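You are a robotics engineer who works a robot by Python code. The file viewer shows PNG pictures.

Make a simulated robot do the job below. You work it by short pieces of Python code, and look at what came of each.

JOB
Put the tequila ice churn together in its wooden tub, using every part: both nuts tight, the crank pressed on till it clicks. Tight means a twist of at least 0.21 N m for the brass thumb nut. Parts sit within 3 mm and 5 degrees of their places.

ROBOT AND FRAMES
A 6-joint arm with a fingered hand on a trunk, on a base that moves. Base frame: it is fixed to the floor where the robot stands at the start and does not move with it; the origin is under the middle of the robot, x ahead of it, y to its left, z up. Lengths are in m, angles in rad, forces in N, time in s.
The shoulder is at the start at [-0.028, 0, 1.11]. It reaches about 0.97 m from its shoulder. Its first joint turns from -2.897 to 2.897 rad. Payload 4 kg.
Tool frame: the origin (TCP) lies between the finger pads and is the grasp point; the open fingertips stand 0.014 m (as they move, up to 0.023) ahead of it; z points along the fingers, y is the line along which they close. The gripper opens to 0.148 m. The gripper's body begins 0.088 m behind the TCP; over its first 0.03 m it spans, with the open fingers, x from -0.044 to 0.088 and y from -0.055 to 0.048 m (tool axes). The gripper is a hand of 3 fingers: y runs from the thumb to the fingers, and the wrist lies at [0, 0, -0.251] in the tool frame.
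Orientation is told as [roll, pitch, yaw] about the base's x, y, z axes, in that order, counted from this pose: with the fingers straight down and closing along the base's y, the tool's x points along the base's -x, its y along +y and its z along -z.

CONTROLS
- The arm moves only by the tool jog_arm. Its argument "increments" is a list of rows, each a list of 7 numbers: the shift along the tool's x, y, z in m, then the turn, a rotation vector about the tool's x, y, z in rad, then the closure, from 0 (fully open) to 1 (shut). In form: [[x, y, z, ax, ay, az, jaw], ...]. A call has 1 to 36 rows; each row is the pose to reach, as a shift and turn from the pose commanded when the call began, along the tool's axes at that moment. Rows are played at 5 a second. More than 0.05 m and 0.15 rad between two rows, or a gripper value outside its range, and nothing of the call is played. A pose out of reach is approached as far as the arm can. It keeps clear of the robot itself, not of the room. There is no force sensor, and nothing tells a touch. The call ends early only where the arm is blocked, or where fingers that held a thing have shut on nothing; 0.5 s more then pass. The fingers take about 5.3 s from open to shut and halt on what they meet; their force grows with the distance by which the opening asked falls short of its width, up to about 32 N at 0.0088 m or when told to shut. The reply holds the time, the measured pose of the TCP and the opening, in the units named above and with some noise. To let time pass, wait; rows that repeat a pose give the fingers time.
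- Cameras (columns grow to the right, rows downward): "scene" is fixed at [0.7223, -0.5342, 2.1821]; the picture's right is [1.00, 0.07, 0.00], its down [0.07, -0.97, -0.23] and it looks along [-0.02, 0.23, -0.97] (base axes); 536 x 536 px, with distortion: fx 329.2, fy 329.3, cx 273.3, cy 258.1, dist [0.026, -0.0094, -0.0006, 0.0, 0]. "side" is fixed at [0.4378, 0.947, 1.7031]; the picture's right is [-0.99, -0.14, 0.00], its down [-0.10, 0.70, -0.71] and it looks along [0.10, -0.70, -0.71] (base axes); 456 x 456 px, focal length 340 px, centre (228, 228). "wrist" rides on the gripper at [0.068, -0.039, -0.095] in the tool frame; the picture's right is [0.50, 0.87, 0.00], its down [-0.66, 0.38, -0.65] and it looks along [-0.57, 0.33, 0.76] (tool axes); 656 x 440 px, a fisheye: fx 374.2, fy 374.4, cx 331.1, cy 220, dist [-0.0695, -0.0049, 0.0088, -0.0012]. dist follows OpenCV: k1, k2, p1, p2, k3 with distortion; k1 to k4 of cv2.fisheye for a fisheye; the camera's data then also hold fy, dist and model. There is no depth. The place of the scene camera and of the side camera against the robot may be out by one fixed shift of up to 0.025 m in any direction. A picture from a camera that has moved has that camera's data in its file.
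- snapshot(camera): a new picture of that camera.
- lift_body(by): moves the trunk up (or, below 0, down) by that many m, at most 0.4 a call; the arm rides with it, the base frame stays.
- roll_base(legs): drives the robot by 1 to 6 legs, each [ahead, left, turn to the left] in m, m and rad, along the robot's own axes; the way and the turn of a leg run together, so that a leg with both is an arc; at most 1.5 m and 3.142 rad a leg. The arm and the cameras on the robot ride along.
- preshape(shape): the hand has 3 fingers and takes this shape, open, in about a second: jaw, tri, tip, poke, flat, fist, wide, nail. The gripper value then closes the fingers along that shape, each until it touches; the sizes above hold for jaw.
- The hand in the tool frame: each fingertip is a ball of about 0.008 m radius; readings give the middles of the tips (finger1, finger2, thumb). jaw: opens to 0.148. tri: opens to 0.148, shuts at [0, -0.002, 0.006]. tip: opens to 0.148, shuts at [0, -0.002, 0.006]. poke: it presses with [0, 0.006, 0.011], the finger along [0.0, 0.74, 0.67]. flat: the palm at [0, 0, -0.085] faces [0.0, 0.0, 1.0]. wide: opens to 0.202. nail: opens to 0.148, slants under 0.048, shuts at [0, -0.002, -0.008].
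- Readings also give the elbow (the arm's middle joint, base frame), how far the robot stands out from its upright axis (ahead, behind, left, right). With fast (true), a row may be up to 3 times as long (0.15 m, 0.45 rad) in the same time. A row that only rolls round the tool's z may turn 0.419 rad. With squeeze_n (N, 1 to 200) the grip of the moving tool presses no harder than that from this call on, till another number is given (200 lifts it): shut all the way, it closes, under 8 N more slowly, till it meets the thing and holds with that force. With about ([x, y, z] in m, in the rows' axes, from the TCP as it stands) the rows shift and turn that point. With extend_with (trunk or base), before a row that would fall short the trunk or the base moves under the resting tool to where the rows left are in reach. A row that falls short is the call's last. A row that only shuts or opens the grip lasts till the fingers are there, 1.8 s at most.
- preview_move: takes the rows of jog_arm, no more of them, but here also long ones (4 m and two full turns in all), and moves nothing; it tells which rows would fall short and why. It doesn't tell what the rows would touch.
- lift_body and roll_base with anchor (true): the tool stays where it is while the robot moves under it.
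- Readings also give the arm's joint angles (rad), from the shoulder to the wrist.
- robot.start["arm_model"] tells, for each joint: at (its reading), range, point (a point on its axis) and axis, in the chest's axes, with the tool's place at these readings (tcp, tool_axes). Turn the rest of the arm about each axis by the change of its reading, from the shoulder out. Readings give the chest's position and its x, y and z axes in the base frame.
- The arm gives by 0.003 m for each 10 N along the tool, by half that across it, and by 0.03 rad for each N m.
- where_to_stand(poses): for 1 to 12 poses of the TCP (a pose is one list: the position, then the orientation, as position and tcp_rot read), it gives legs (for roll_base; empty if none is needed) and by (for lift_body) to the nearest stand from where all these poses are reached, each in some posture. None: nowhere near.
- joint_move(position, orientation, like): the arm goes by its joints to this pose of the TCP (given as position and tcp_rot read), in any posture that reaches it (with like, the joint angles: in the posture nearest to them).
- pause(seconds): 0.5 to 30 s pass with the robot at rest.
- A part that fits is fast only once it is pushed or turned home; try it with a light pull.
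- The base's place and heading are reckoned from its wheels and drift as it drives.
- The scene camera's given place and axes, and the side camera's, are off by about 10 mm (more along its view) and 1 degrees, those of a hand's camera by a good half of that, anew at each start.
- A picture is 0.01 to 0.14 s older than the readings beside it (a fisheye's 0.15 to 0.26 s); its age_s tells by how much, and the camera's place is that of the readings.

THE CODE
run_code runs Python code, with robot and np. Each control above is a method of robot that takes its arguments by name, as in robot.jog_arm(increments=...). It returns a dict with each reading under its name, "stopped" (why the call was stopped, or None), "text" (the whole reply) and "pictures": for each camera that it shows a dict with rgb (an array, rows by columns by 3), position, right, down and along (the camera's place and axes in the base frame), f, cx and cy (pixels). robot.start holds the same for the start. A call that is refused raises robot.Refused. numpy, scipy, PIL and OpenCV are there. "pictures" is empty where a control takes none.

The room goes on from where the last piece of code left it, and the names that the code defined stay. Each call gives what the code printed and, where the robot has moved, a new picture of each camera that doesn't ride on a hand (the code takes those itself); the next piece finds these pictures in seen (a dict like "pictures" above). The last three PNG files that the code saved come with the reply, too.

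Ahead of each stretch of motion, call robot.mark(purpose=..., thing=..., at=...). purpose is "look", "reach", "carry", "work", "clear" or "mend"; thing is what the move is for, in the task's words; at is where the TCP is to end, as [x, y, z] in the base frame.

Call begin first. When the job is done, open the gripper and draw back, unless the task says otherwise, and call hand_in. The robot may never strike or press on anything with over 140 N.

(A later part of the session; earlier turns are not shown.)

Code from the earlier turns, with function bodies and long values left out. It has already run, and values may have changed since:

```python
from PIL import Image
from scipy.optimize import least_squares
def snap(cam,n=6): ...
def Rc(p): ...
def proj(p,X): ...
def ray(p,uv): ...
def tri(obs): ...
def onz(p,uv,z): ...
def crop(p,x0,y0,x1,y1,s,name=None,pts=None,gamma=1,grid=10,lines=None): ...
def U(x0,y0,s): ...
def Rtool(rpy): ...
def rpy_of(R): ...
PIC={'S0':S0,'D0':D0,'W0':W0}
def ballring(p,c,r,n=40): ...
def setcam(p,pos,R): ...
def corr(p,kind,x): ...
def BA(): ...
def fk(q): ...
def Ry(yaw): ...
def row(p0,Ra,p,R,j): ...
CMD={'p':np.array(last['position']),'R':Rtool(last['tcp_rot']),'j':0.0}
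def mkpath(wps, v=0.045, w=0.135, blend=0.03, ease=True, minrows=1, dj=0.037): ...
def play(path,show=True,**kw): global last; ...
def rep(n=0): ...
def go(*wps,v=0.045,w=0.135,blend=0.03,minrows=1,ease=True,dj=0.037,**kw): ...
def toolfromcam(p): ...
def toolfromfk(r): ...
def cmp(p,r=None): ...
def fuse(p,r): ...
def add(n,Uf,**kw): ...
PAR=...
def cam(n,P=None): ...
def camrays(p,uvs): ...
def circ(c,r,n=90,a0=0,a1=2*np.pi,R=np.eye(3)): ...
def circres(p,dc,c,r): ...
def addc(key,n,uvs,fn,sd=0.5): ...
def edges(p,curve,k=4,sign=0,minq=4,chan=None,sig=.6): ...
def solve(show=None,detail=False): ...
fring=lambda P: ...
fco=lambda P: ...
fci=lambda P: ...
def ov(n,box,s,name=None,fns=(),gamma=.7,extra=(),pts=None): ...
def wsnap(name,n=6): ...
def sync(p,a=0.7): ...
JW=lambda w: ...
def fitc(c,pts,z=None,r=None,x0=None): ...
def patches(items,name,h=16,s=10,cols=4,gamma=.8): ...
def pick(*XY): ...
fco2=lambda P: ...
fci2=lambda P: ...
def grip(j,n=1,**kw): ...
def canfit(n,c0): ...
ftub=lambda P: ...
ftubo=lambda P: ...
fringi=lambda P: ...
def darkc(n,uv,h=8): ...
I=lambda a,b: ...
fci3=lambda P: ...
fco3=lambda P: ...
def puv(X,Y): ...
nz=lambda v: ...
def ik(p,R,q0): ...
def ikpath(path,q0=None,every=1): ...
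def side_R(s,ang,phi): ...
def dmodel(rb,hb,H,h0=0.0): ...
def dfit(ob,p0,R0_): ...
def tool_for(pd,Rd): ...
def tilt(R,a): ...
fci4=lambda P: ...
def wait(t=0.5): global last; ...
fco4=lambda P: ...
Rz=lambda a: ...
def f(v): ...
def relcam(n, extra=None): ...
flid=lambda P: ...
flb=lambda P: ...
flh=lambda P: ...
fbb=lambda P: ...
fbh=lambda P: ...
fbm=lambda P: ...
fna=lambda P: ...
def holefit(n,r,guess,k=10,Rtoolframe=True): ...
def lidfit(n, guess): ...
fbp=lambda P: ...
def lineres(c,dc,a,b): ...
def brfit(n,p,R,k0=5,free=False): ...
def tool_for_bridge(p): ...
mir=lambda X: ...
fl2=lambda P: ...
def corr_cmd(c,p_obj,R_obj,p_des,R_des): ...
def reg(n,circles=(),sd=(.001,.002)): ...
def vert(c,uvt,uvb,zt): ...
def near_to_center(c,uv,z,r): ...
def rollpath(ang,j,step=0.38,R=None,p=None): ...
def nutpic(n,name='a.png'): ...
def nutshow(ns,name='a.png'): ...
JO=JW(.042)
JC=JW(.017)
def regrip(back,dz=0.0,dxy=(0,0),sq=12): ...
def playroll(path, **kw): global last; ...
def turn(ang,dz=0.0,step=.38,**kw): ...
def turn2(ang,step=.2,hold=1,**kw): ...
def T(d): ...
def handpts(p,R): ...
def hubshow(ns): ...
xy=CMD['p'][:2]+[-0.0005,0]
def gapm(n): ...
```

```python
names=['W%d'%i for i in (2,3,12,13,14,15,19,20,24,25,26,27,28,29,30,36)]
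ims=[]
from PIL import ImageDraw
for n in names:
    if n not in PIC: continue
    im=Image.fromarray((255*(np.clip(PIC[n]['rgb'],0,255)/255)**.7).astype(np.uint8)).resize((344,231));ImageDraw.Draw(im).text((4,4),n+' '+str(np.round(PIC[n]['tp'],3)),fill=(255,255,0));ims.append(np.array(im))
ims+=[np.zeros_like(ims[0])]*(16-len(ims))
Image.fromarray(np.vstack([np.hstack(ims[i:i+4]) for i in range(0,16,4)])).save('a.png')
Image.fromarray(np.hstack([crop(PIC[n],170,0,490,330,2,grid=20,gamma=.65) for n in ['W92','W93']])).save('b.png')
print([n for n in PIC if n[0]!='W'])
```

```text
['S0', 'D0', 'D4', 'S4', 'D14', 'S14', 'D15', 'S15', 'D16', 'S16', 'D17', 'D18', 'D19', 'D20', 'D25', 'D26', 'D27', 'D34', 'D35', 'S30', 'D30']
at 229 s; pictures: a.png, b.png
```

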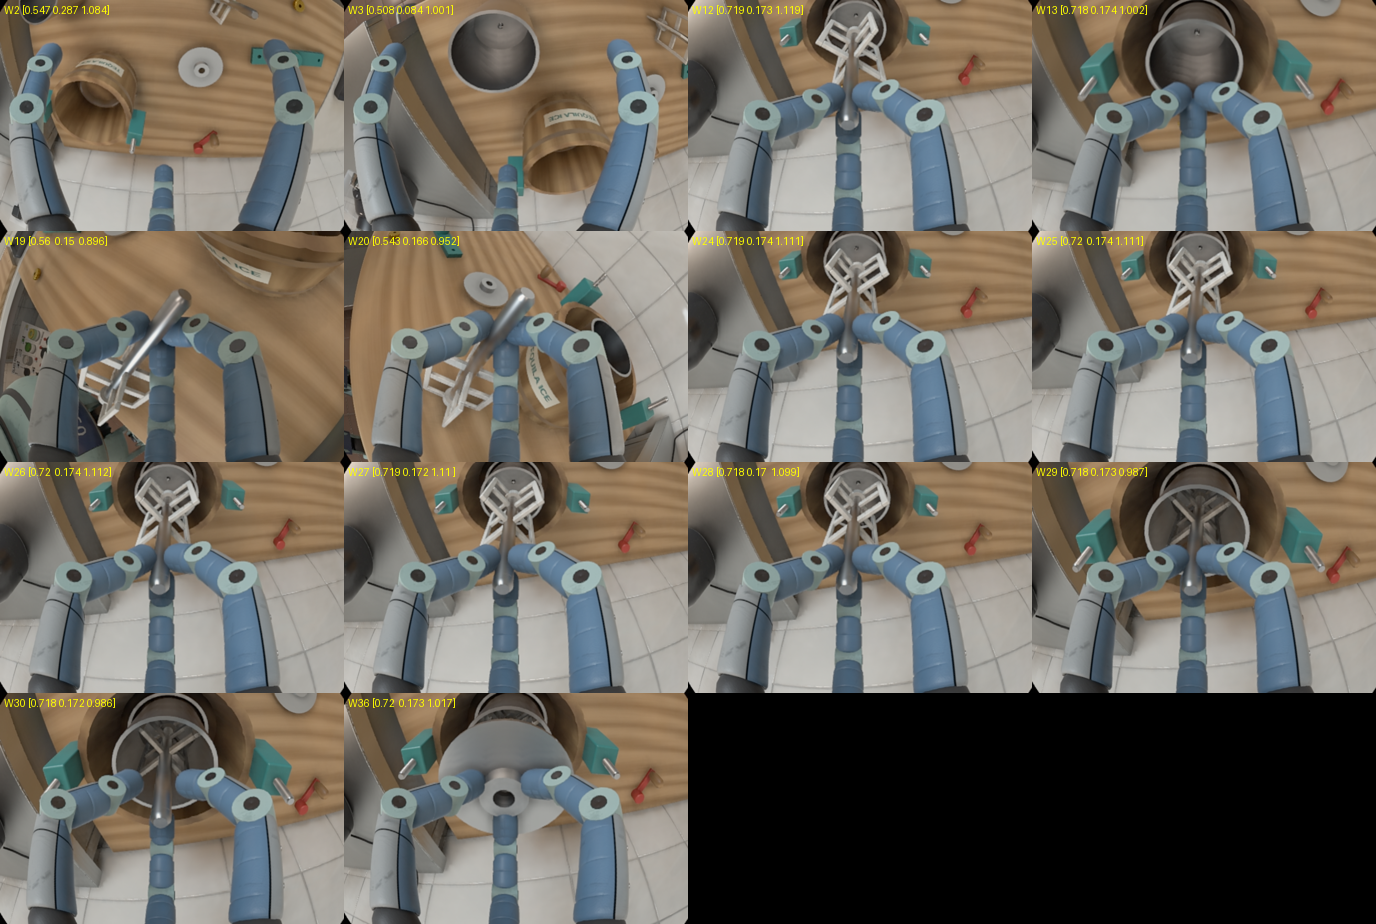

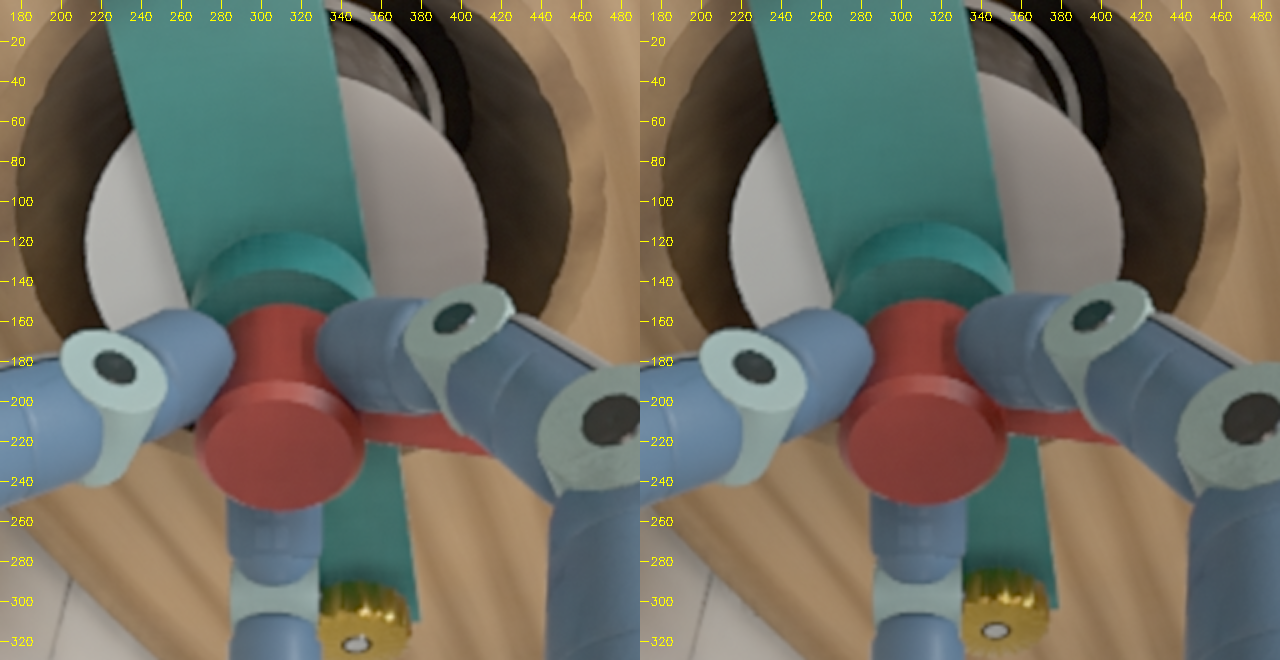

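```python
c=cam('W30');ax=np.array([0.7190,0.1738])
zs=[0.82,0.84,0.86,0.88,0.90,0.92,0.938]
im1=crop(c,210,20,410,220,3.4 if False else 3,grid=20,gamma=.55,pts=proj(c,[[*ax,z] for z in zs]))
c2=cam('W13');im2=crop(c2,290,35,340,85,12,grid=10,gamma=.55,pts=proj(c2,[[0.7192,0.1733,z] for z in (0.8175,0.8225,0.8275,0.8325)]))
Image.fromarray(np.hstack([im1,im2])).save('a.png')
D=cam('D0');u_=proj(D,[[0.4784,0.3685,z] for z in (0.798,0.83,0.86,0.88,0.90,0.9843)]);x0,y0=int(u_[2][0])-30,int(u_[2][1])-50
im3=crop(D,x0,y0,x0+60,y0+80,9,grid=20,gamma=.8,pts=u_)
c3=cam('W27');im4=crop(c3,220,0,400,260,3,grid=20,gamma=.7,pts=proj(c3,[c3['tp']-[0,0,d] for d in (0.05,0.07,0.09,0.11,0.168)]))[:720]
Image.fromarray(np.hstack([im3,im4])).save('b.png')
```

```text
at 229 s; pictures: a.png, b.png
```

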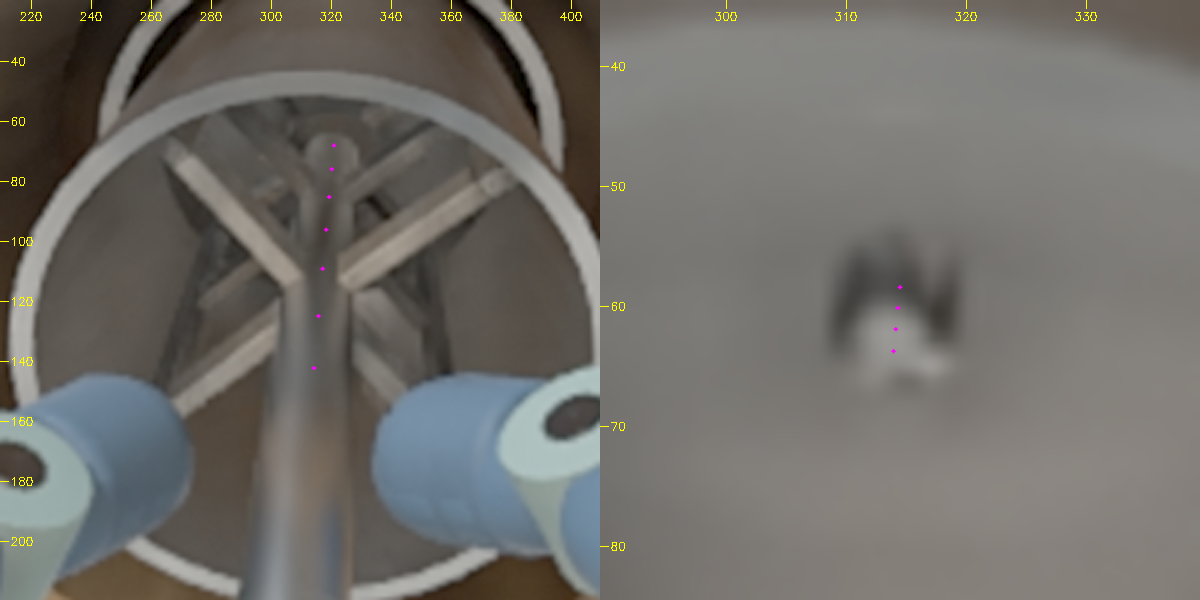

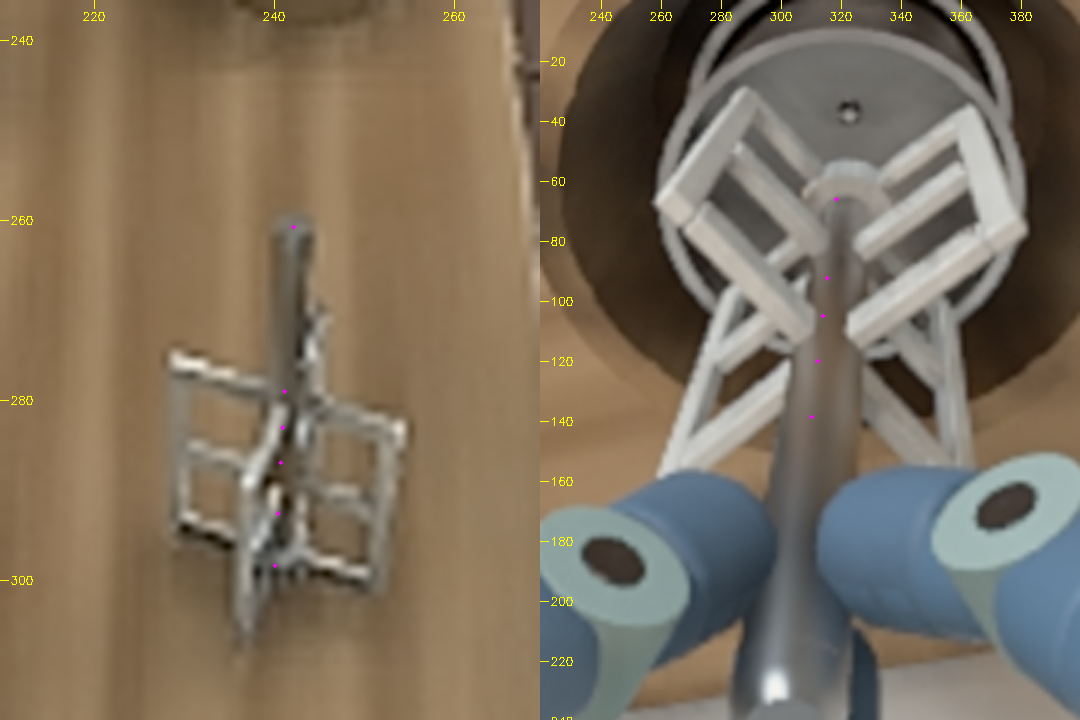

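```python
def lidw(n):
    im=PIC[n]['rgb'].astype(float)[:,:,2];best=[]
    L=[];Rr=[]
    for y in range(85,135):
        r=np.diff(im[y]);xs=np.arange(203,235);i=xs[np.argmax(r[xs])];g=np.clip(r[i-2:i+3],0,None);L.append((g*(np.arange(i-2,i+3)+.5)).sum()/g.sum())
        xs=np.arange(392,422);i=xs[np.argmin(r[xs])];g=np.clip(-r[i-2:i+3],0,None);Rr.append((g*(np.arange(i-2,i+3)+.5)).sum()/g.sum())
    ys=np.arange(85,135);w=np.polyval(np.polyfit(ys,np.array(Rr)-np.array(L),2),ys).max();return w
for n in ['W89','W90','W91','W92','W93']: print(n,round(PIC[n]['tp'][2],4),round(lidw(n),2))
play([(np.r_[xy,z],CMD['R'],JC) for z in (1.012,1.0145,1.017,1.019,1.0205,1.022,1.022,1.022)],squeeze_n=20)
wsnap('W94');gapm('W94');print(lidw('W94'));hubshow(['W89','W94'])
Image.fromarray(np.hstack([crop(PIC[n],170,0,490,330,2,grid=20,gamma=.65) for n in ['W89','W94']])).save('b.png')
```

```text
W89 1.0184 187.64
W90 1.0111 194.8
W91 1.0062 199.13
W92 1.005 200.37
W93 1.0089 196.0
rows 8 t 230.5 stopped None | cmd [0.7168 0.1717 1.022 ] [0.   0.   0.77] 0.885
  read [0.7188, 0.1711, 1.0201] [0.002, 0.002, 0.775] w 0.0257 d mm [ 2.  -0.6 -1.9] drot [0.     0.0028 0.005 ]
  tips [[0.0165, 0.0081, 0.0041], [-0.0177, 0.0085, 0.0047], [-0.0002, -0.0174, 0.0055]] q [0.11, 0.267, 0.0, 1.768, 0.019, 0.965, -2.459] trunk [-0.261, 0.056]
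W94 fused [0.7182 0.1709 1.0202] [0.0017 0.0031 0.7746] minus cmd mm [ 1.4 -0.8 -1.8] [-0.001   0.0034  0.0046]
W94 hub bottom px 148.18 top far px 250.77 tcp z 1.0202 cmd 1.022
187.25583272222613
at 231 s; pictures: scene, side, a.png, b.png
```

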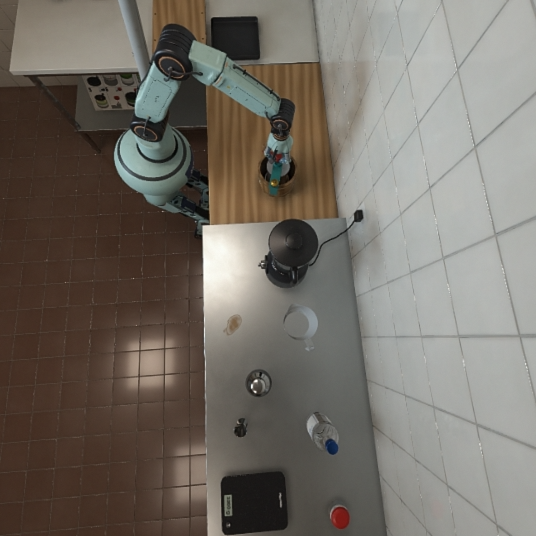

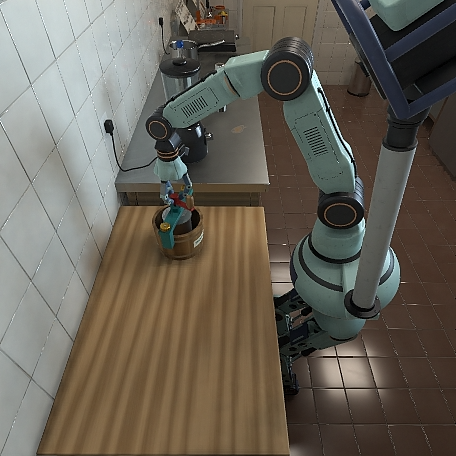

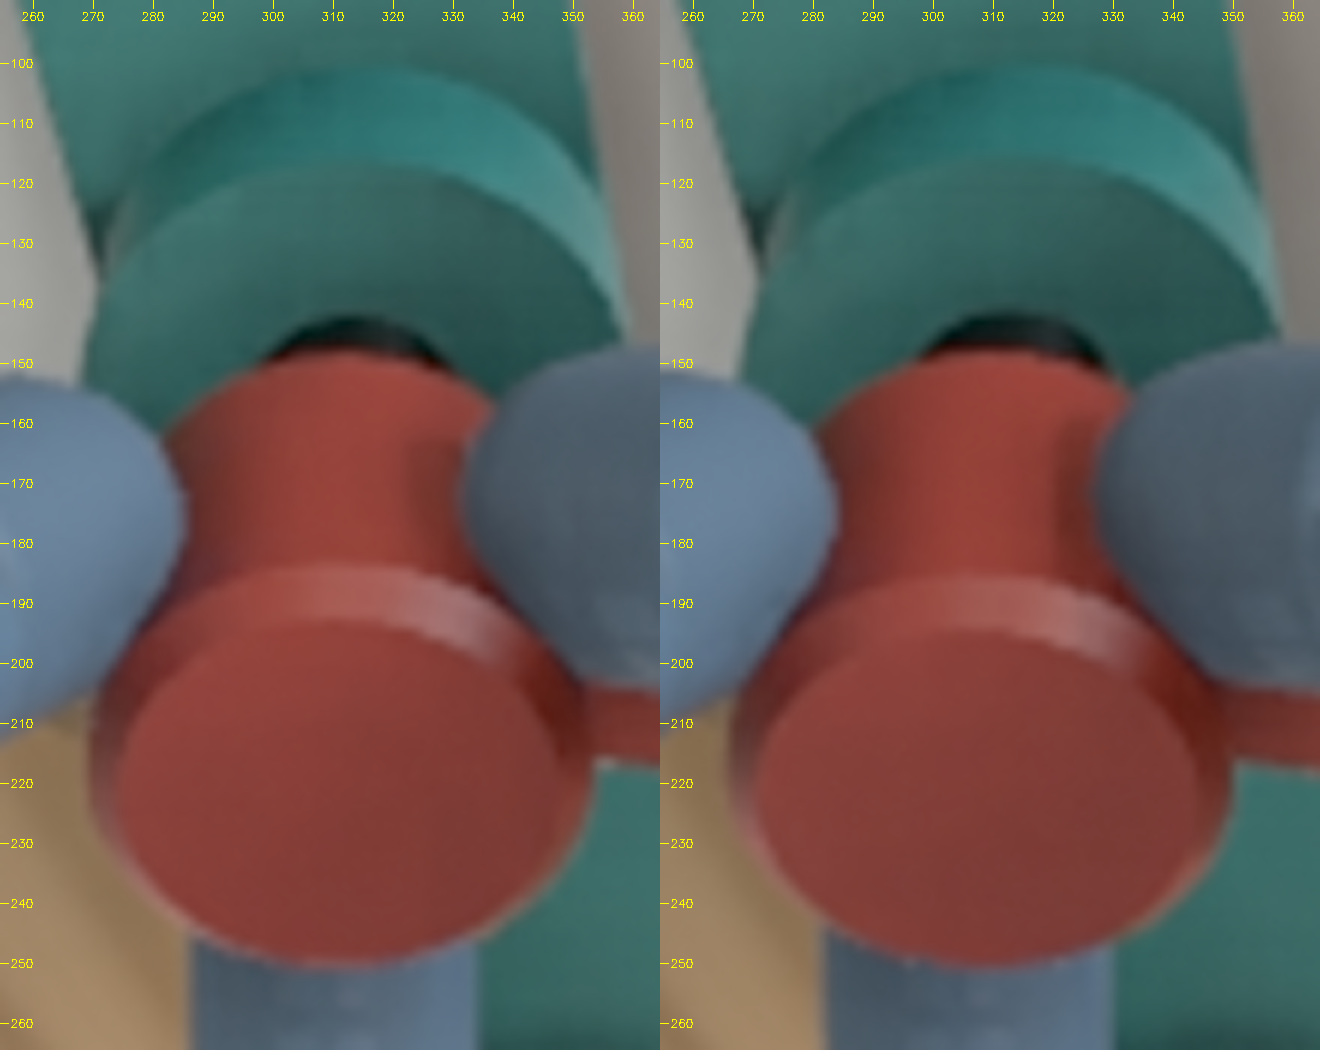

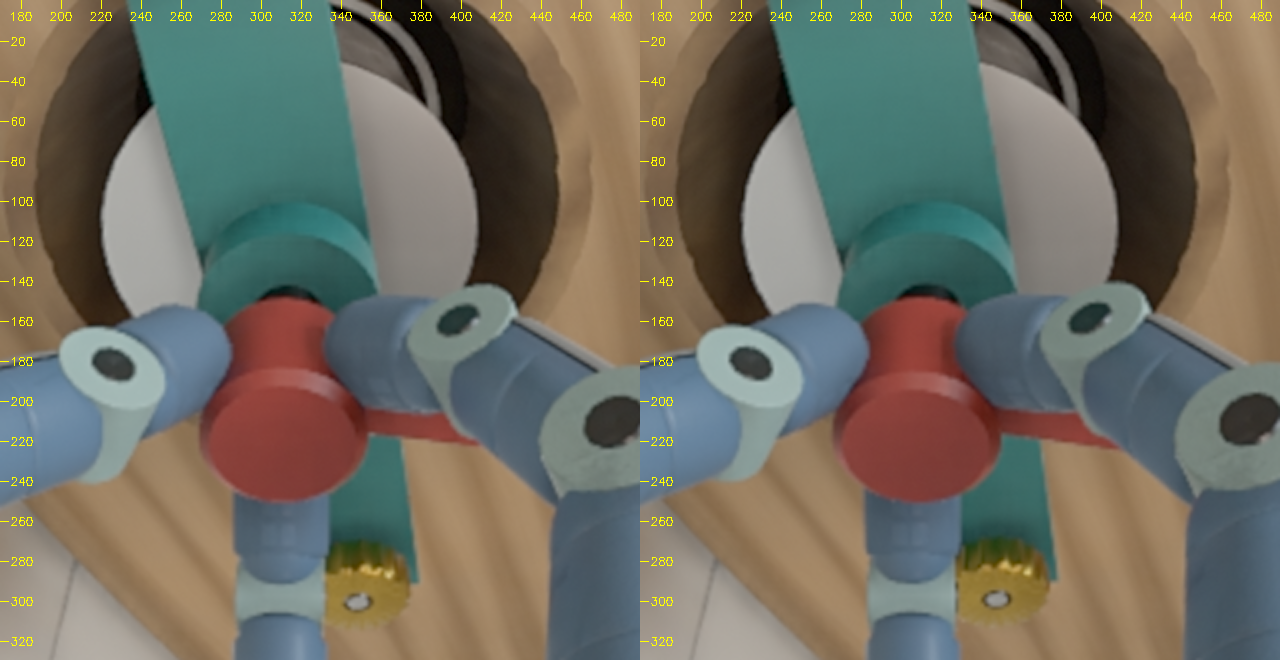

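```python
def edge1(r,xs,sg):
    d=sg*np.diff(r);i=xs[np.argmax(d[xs])];g=np.clip(d[i-2:i+3],0,None);return (g*(np.arange(i-2,i+3)+.5)).sum()/g.sum()
def lidfit(n):
    c=cam(n);im=PIC[n]['rgb'].astype(float);B=im[:,:,2];Rd=im[:,:,0]
    pts=[]
    for y in range(70,145):
        pts.append((edge1(B[y],np.arange(203,238),1),y));pts.append((edge1(B[y],np.arange(385,422),-1),y))
    for x in range(348,390): pts.append((x,edge1(B[:,x],np.arange(int(28+(x-348)*.45),int(48+(x-348)*.65)),1)))
    P=np.array([onz(c,p,0.942)[:2] for p in pts])
    f=least_squares(lambda x:np.linalg.norm(P-x[:2],axis=1)-x[2],[.717,.174,.048],loss='soft_l1',f_scale=.0002).x
    # bridge edges against the lid
    Lp=np.array([onz(c,(edge1(Rd[y],np.arange(236,275),-1),y),0.9678)[:2] for y in range(75,112)]);Rp=np.array([onz(c,(edge1(Rd[y],np.arange(335,365),1),y),0.9678)[:2] for y in range(50,112)])
    a=np.polyfit(Lp[:,1],Lp[:,0],1);b=np.polyfit(Rp[:,1],Rp[:,0],1);y0=Lp[:,1].mean();w=np.polyval(a,y0)-np.polyval(b,y0)
    hb=c['position'][2]-0.9678;hl=c['position'][2]-0.942
    return f,w,hb,hl
res={n:lidfit(n) for n in ['W89','W90','W91','W92','W93','W94']}
w0=np.mean([res[n][1] for n in list(res)[:5]]);r0=np.mean([res[n][0][2] for n in list(res)[:5]])
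def lidrep(n):
    f,w,hb,hl=lidfit(n);zb=hb*(1-w0/w);zl=hl*(1-r0/f[2]);print(n,np.round(f,4),round(w,5),'bridge dz',round(zb*1e3,2),'lid dz',round(zl*1e3,2),'lid-bridge',round((zl-zb)*1e3,2))
for n in res: lidrep(n)
```

```text
W89 [0.7183 0.175  0.048 ] 0.03782 bridge dz -0.71 lid dz -0.69 lid-bridge 0.02
W90 [0.7178 0.1754 0.0483] 0.03803 bridge dz 0.07 lid dz 0.19 lid-bridge 0.12
W91 [0.7181 0.1753 0.0483] 0.03813 bridge dz 0.44 lid dz 0.36 lid-bridge -0.08
W92 [0.7181 0.1761 0.0484] 0.03814 bridge dz 0.46 lid dz 0.44 lid-bridge -0.02
W93 [0.718  0.1751 0.0481] 0.03791 bridge dz -0.34 lid dz -0.35 lid-bridge -0.02
W94 [0.7183 0.1751 0.0485] 0.03794 bridge dz -0.26 lid dz 0.86 lid-bridge 1.12
at 231 s; pictures: none, as the robot has not moved
```

```python
play([(np.r_[xy,z],CMD['R'],JC) for z in (1.0235,1.0248,1.0248,1.0248)],squeeze_n=20)
wsnap('W95');gapm('W95');lidrep('W95');hubshow(['W94','W95'])
Image.fromarray(np.hstack([crop(PIC[n],170,0,490,330,2,grid=20,gamma=.65) for n in ['W94','W95']])).save('b.png')
```

```text
rows 4 t 231.4 stopped None | cmd [0.7168 0.1717 1.0248] [0.   0.   0.77] 0.885
  read [0.7181, 0.1711, 1.0214] [0.003, 0.002, 0.775] w 0.0249 d mm [ 1.3 -0.6 -3.4] drot [0.0008 0.0035 0.005 ]
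  tips [[0.0162, 0.008, 0.0049], [-0.0179, 0.0082, 0.005], [0.0, -0.0171, 0.004]] q [0.11, 0.265, 0.0, 1.766, 0.019, 0.97, -2.459] trunk [-0.261, 0.056]
W95 fused [0.718  0.1713 1.0214] [0.0027 0.0034 0.775 ] minus cmd mm [ 1.2 -0.4 -3.4] [-0.0004  0.0043  0.005 ]
W95 hub bottom px 148.01 top far px 250.21 tcp z 1.0214 cmd 1.0248
W95 [0.7184 0.1754 0.0487] 0.03793 bridge dz -0.29 lid dz 1.63 lid-bridge 1.92
at 231 s; pictures: scene, side, a.png, b.png
```

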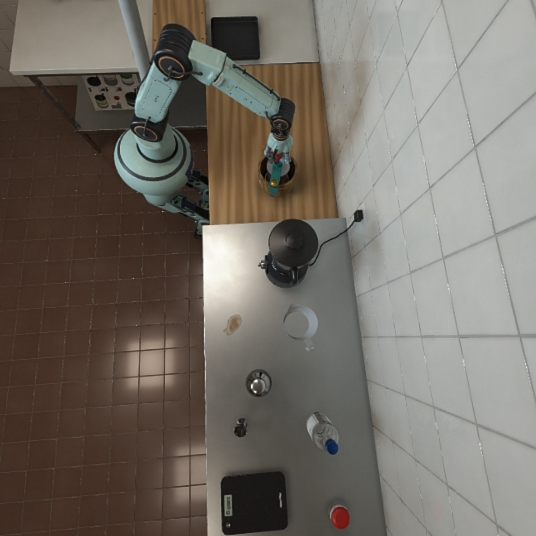

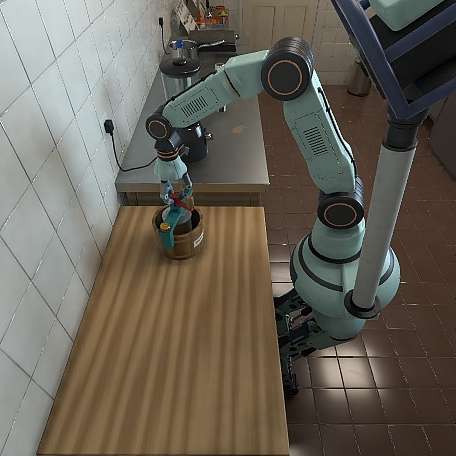

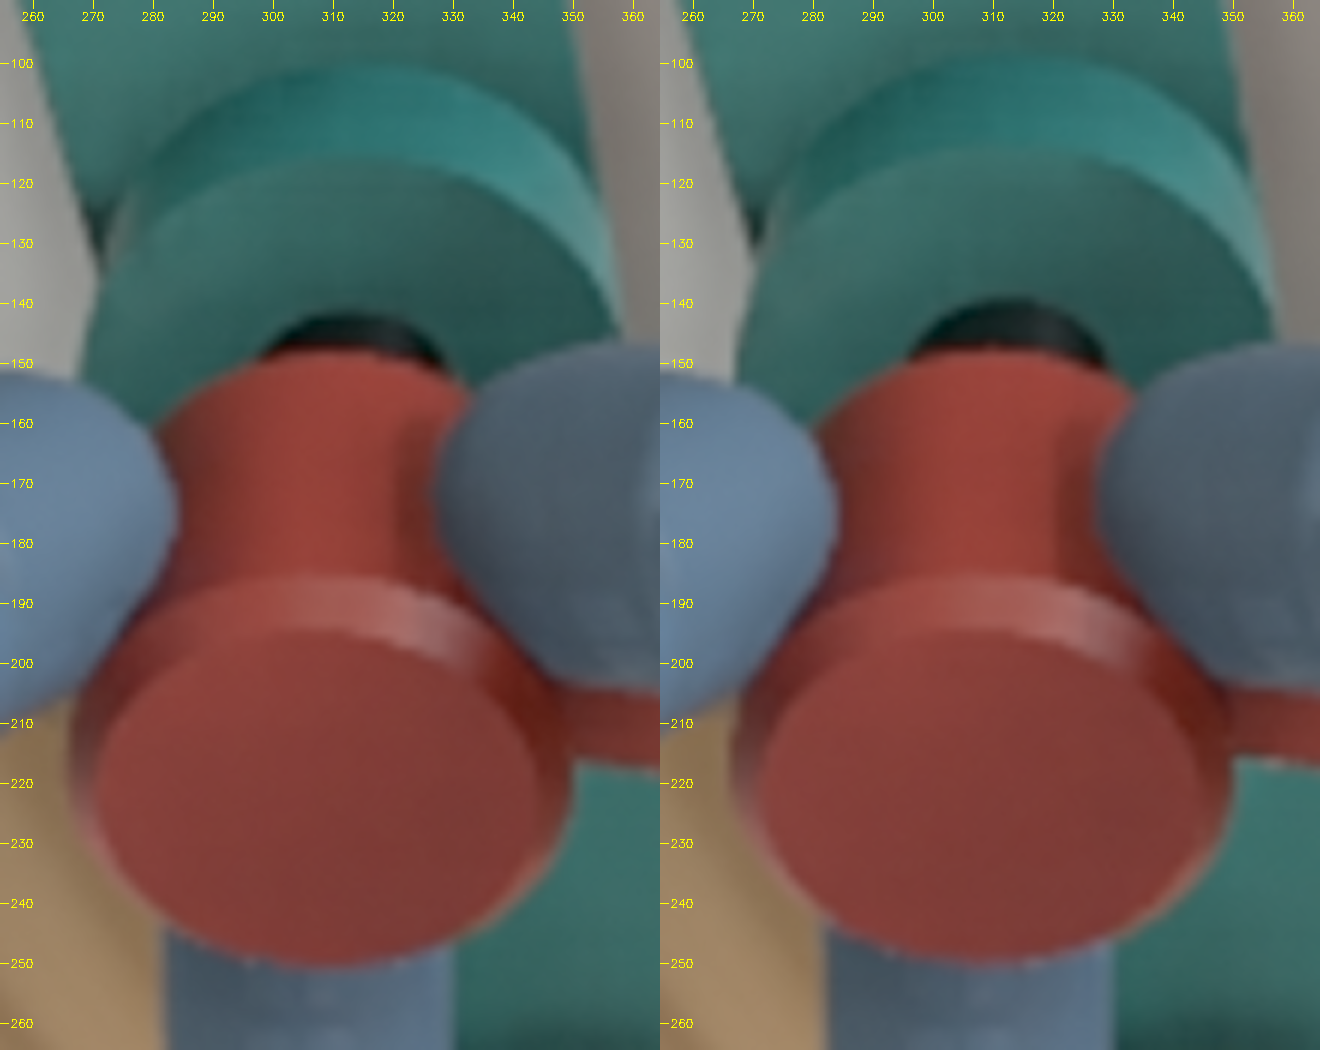

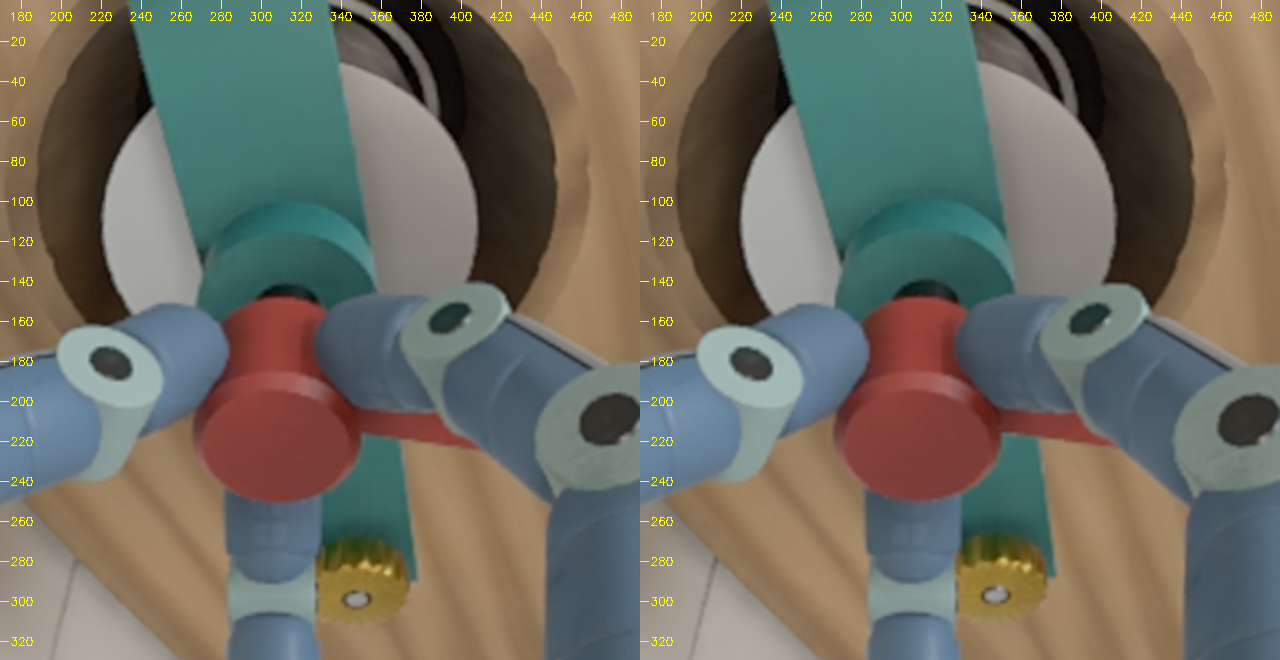

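```python
play([(np.r_[xy,z],CMD['R'],JC) for z in (1.0225,1.020,1.0175,1.015,1.012,1.009,1.0065,1.005,1.005,1.005)],squeeze_n=20)
wsnap('W96');gapm('W96');lidrep('W96');hubshow(['W91','W96'])
```

```text
rows 10 t 233.5 stopped None | cmd [0.7168 0.1717 1.005 ] [0.   0.   0.77] 0.885
  read [0.7176, 0.1713, 1.0072] [0.003, 0.002, 0.775] w 0.0257 d mm [ 0.8 -0.4  2.2] drot [0.0008 0.0035 0.005 ]
  tips [[0.0162, 0.008, 0.0049], [-0.0179, 0.0082, 0.005], [0.0, -0.0171, 0.004]] q [0.11, 0.288, 0.0, 1.784, 0.019, 0.93, -2.459] trunk [-0.261, 0.056]
W96 fused [0.7179 0.1711 1.0062] [0.003  0.0034 0.774 ] minus cmd mm [ 1.1 -0.6  1.2] [-0.0002  0.0046  0.004 ]
W96 hub bottom px 148.76 top far px 251.14 tcp z 1.0062 cmd 1.005
W96 [0.7188 0.174  0.0482] 0.03795 bridge dz -0.21 lid dz -0.19 lid-bridge 0.02
at 234 s; pictures: scene, side, a.png
```

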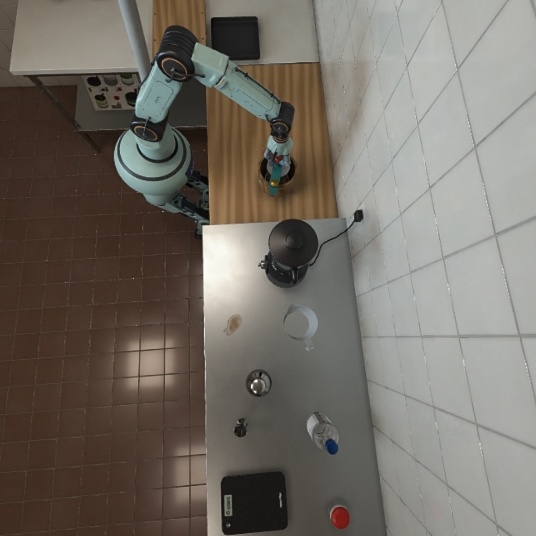

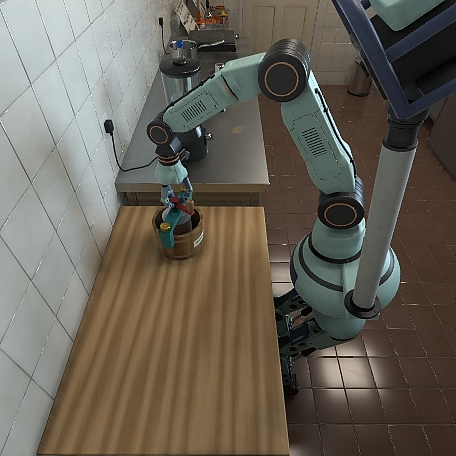

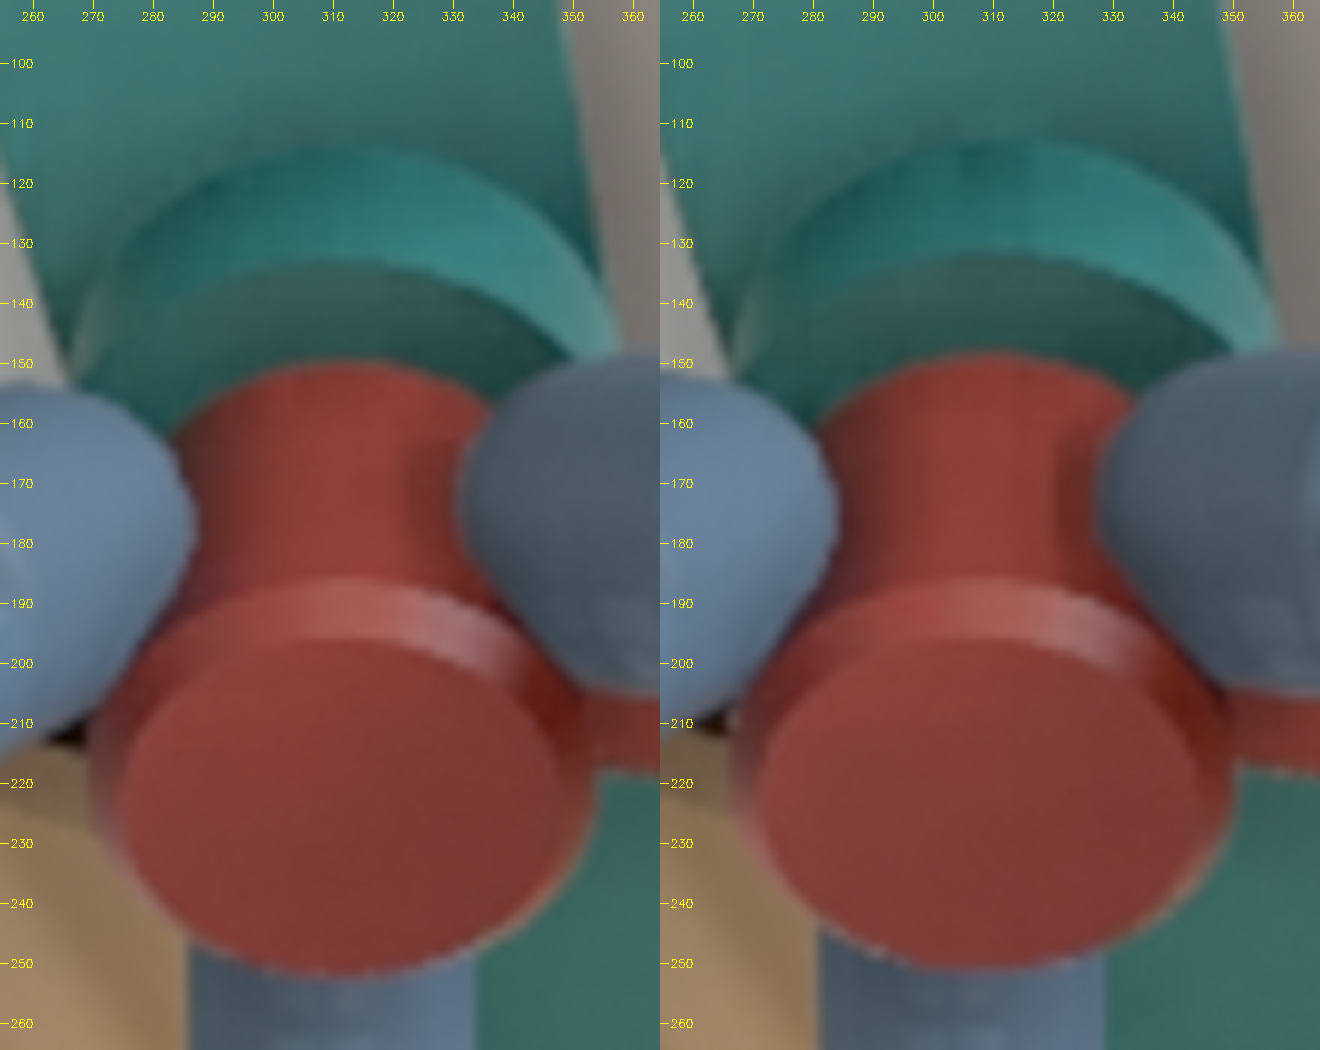

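```python
robot.mark(purpose='clear',thing='crank',at=[0.63,0.20,1.16])
R=CMD['R'];p0=np.r_[xy,1.0082]
path=[(p0,R,JC),(p0,R,JO)]
sv=dict(CMD);CMD['p'],CMD['j']=p0,JO
path+=[(np.r_[xy,1.014],R,JO)];CMD['p']=np.r_[xy,1.014]
path+=mkpath([(np.r_[xy,1.10],None,JW(.05)),([0.63,0.20,1.16],None,JW(.08))],v=0.03,blend=0.03)
CMD.update(sv);path+=[path[-1]];ikpath(path,every=3)
play(path)
wsnap('W97');c=cam('W97')
crop(c,0,0,656,440,2,'a.png',grid=0,gamma=.7)
PIC['S40']=snap('scene');PIC['D40']=snap('side');S=cam('S40');D=cam('D40')
Image.fromarray(np.hstack([crop(S,243,125,313,205,9,grid=20,gamma=.7,pts=proj(S,[PAR['studM'],PAR['studP']])),crop(D,143,182,213,262,9,grid=20,gamma=.7,pts=proj(D,[PAR['studM'],PAR['studP']]))])).save('b.png')
Image.fromarray(np.hstack([np.clip(PIC[n]['rgb'],0,255).astype(np.uint8) for n in ['S0','S40']])).save('c.png')
```

```text
0 [0.717 0.172 1.008] [ 0.11  0.28  0.    1.79  0.02  0.93 -2.46] 0.0 wrist [0.717 0.172 1.259] 
3 [0.717 0.172 1.028] [ 0.11  0.25  0.    1.77  0.02  0.98 -2.46] 0.0 wrist [0.717 0.172 1.279] 
6 [0.707 0.175 1.103] [ 0.11  0.15  0.    1.68  0.02  1.16 -2.45] 0.0 wrist [0.707 0.175 1.354] 
9 [0.665 0.189 1.136] [ 0.09  0.02  0.    1.77  0.01  1.21 -2.43] 0.0 wrist [0.665 0.189 1.387] 
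12 [0.63 0.2  1.16] [ 0.06 -0.09  0.    1.83  0.01  1.26 -2.4 ] 0.0 wrist [0.63  0.2   1.411] 
13 [0.63 0.2  1.16] [ 0.06 -0.09  0.    1.83  0.01  1.26 -2.4 ] 0.0 wrist [0.63  0.2   1.411] 
rows 14 t 237.3 stopped None | cmd [0.63 0.2  1.16] [0.   0.   0.77] 0.459
  read [0.632, 0.201, 1.159] [0.003, 0.002, 0.775] w 0.0791 d mm [ 2.  1. -1.] drot [0.0008 0.0035 0.005 ]
  tips [[0.0411, 0.0239, 0.0071], [-0.0413, 0.0239, 0.0052], [-0.0002, -0.0484, 0.0058]] q [0.061, -0.08, 0.0, 1.824, 0.01, 1.258, -2.403] trunk [-0.261, 0.056]
W97 fused [0.6319 0.2001 1.1583] [0.0038 0.0029 0.7747] minus cmd mm [ 1.9  0.1 -1.7] [0.0007 0.0047 0.0047]
at 237 s; pictures: scene, side, a.png, b.png, c.png
```

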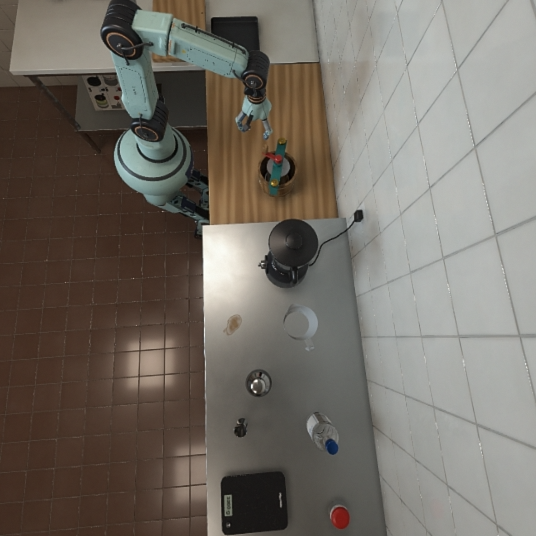

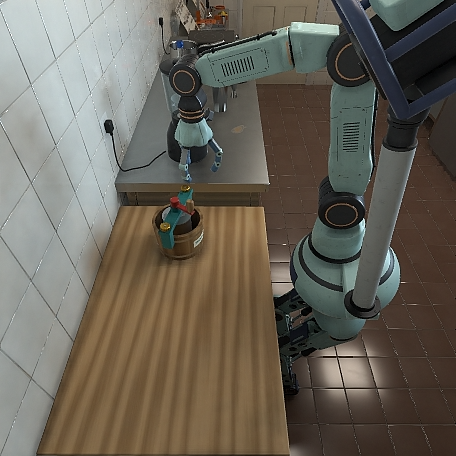

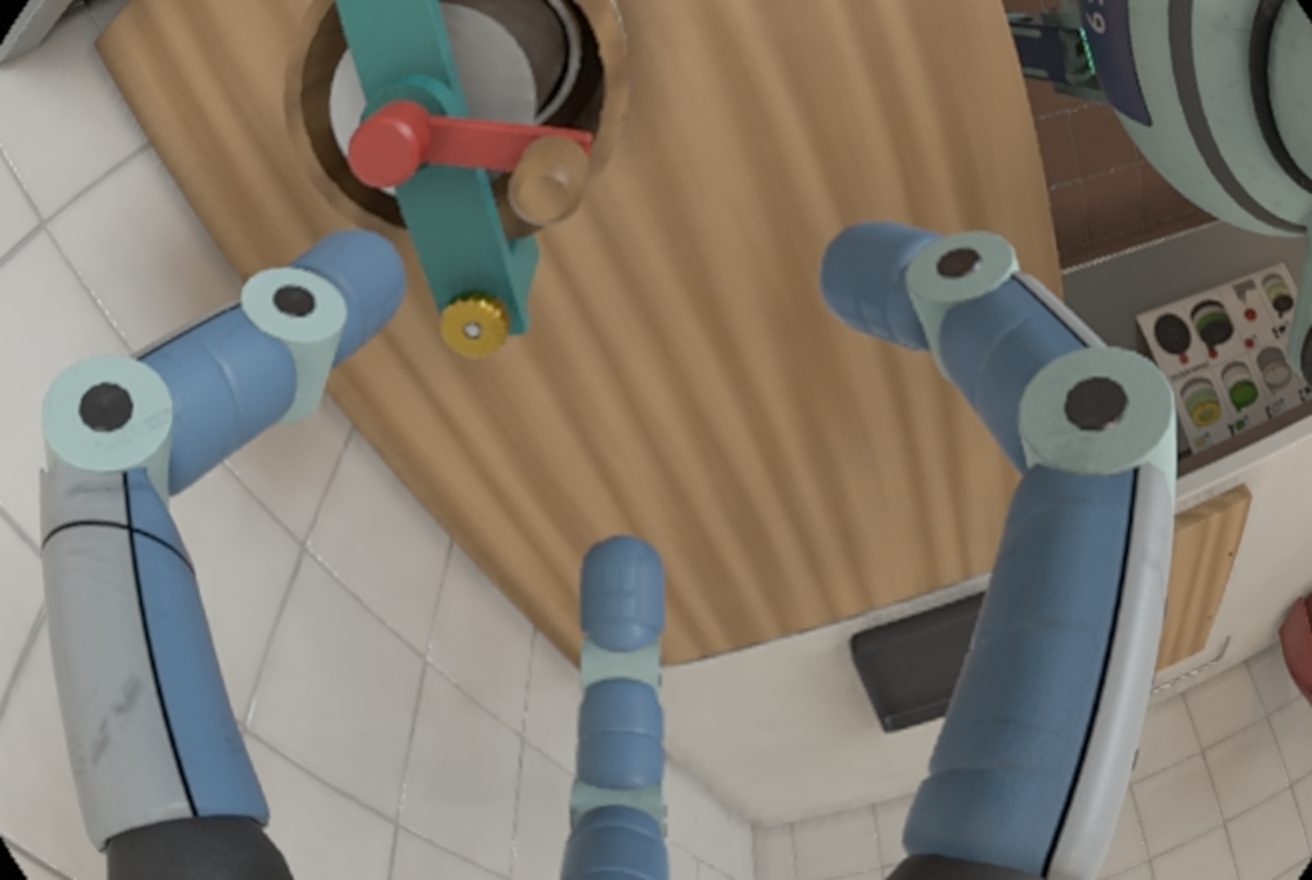

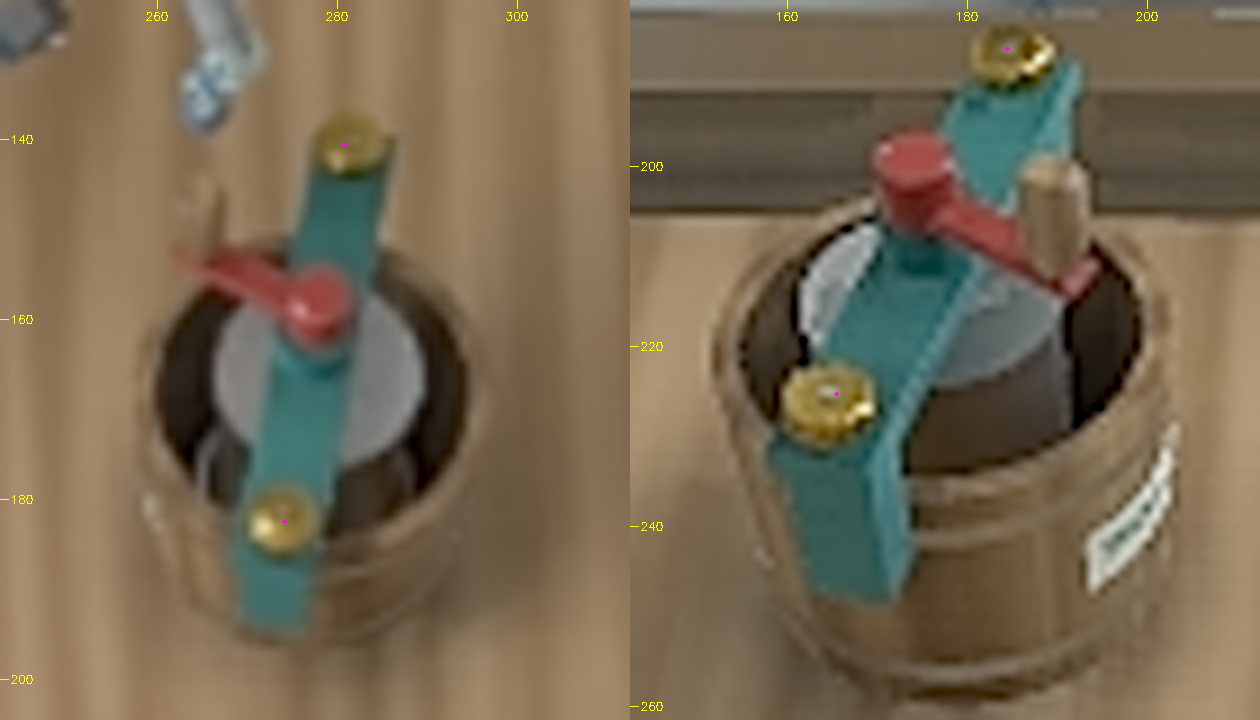

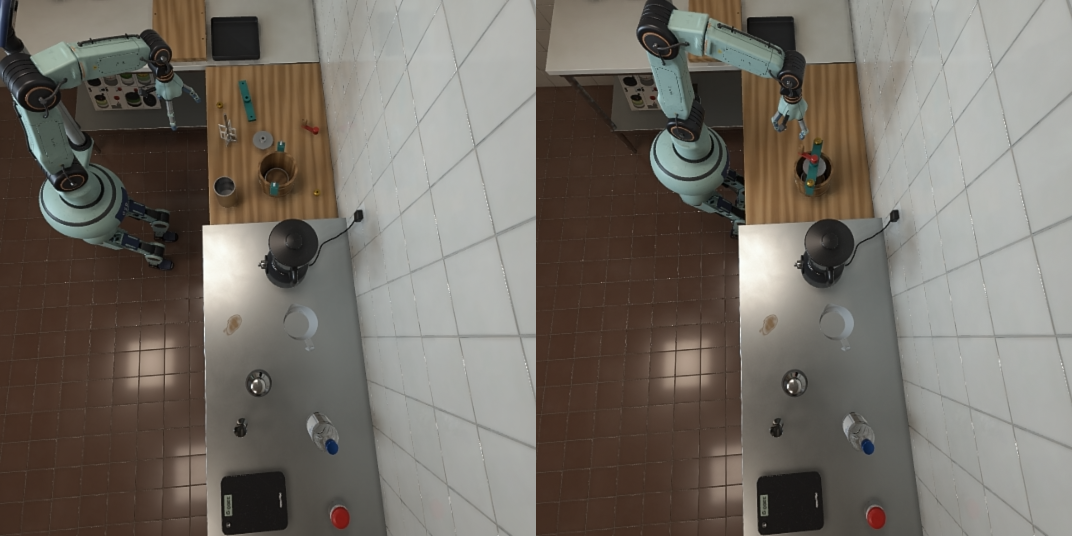

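Request:
hand_in()

```text
Handed in.
```

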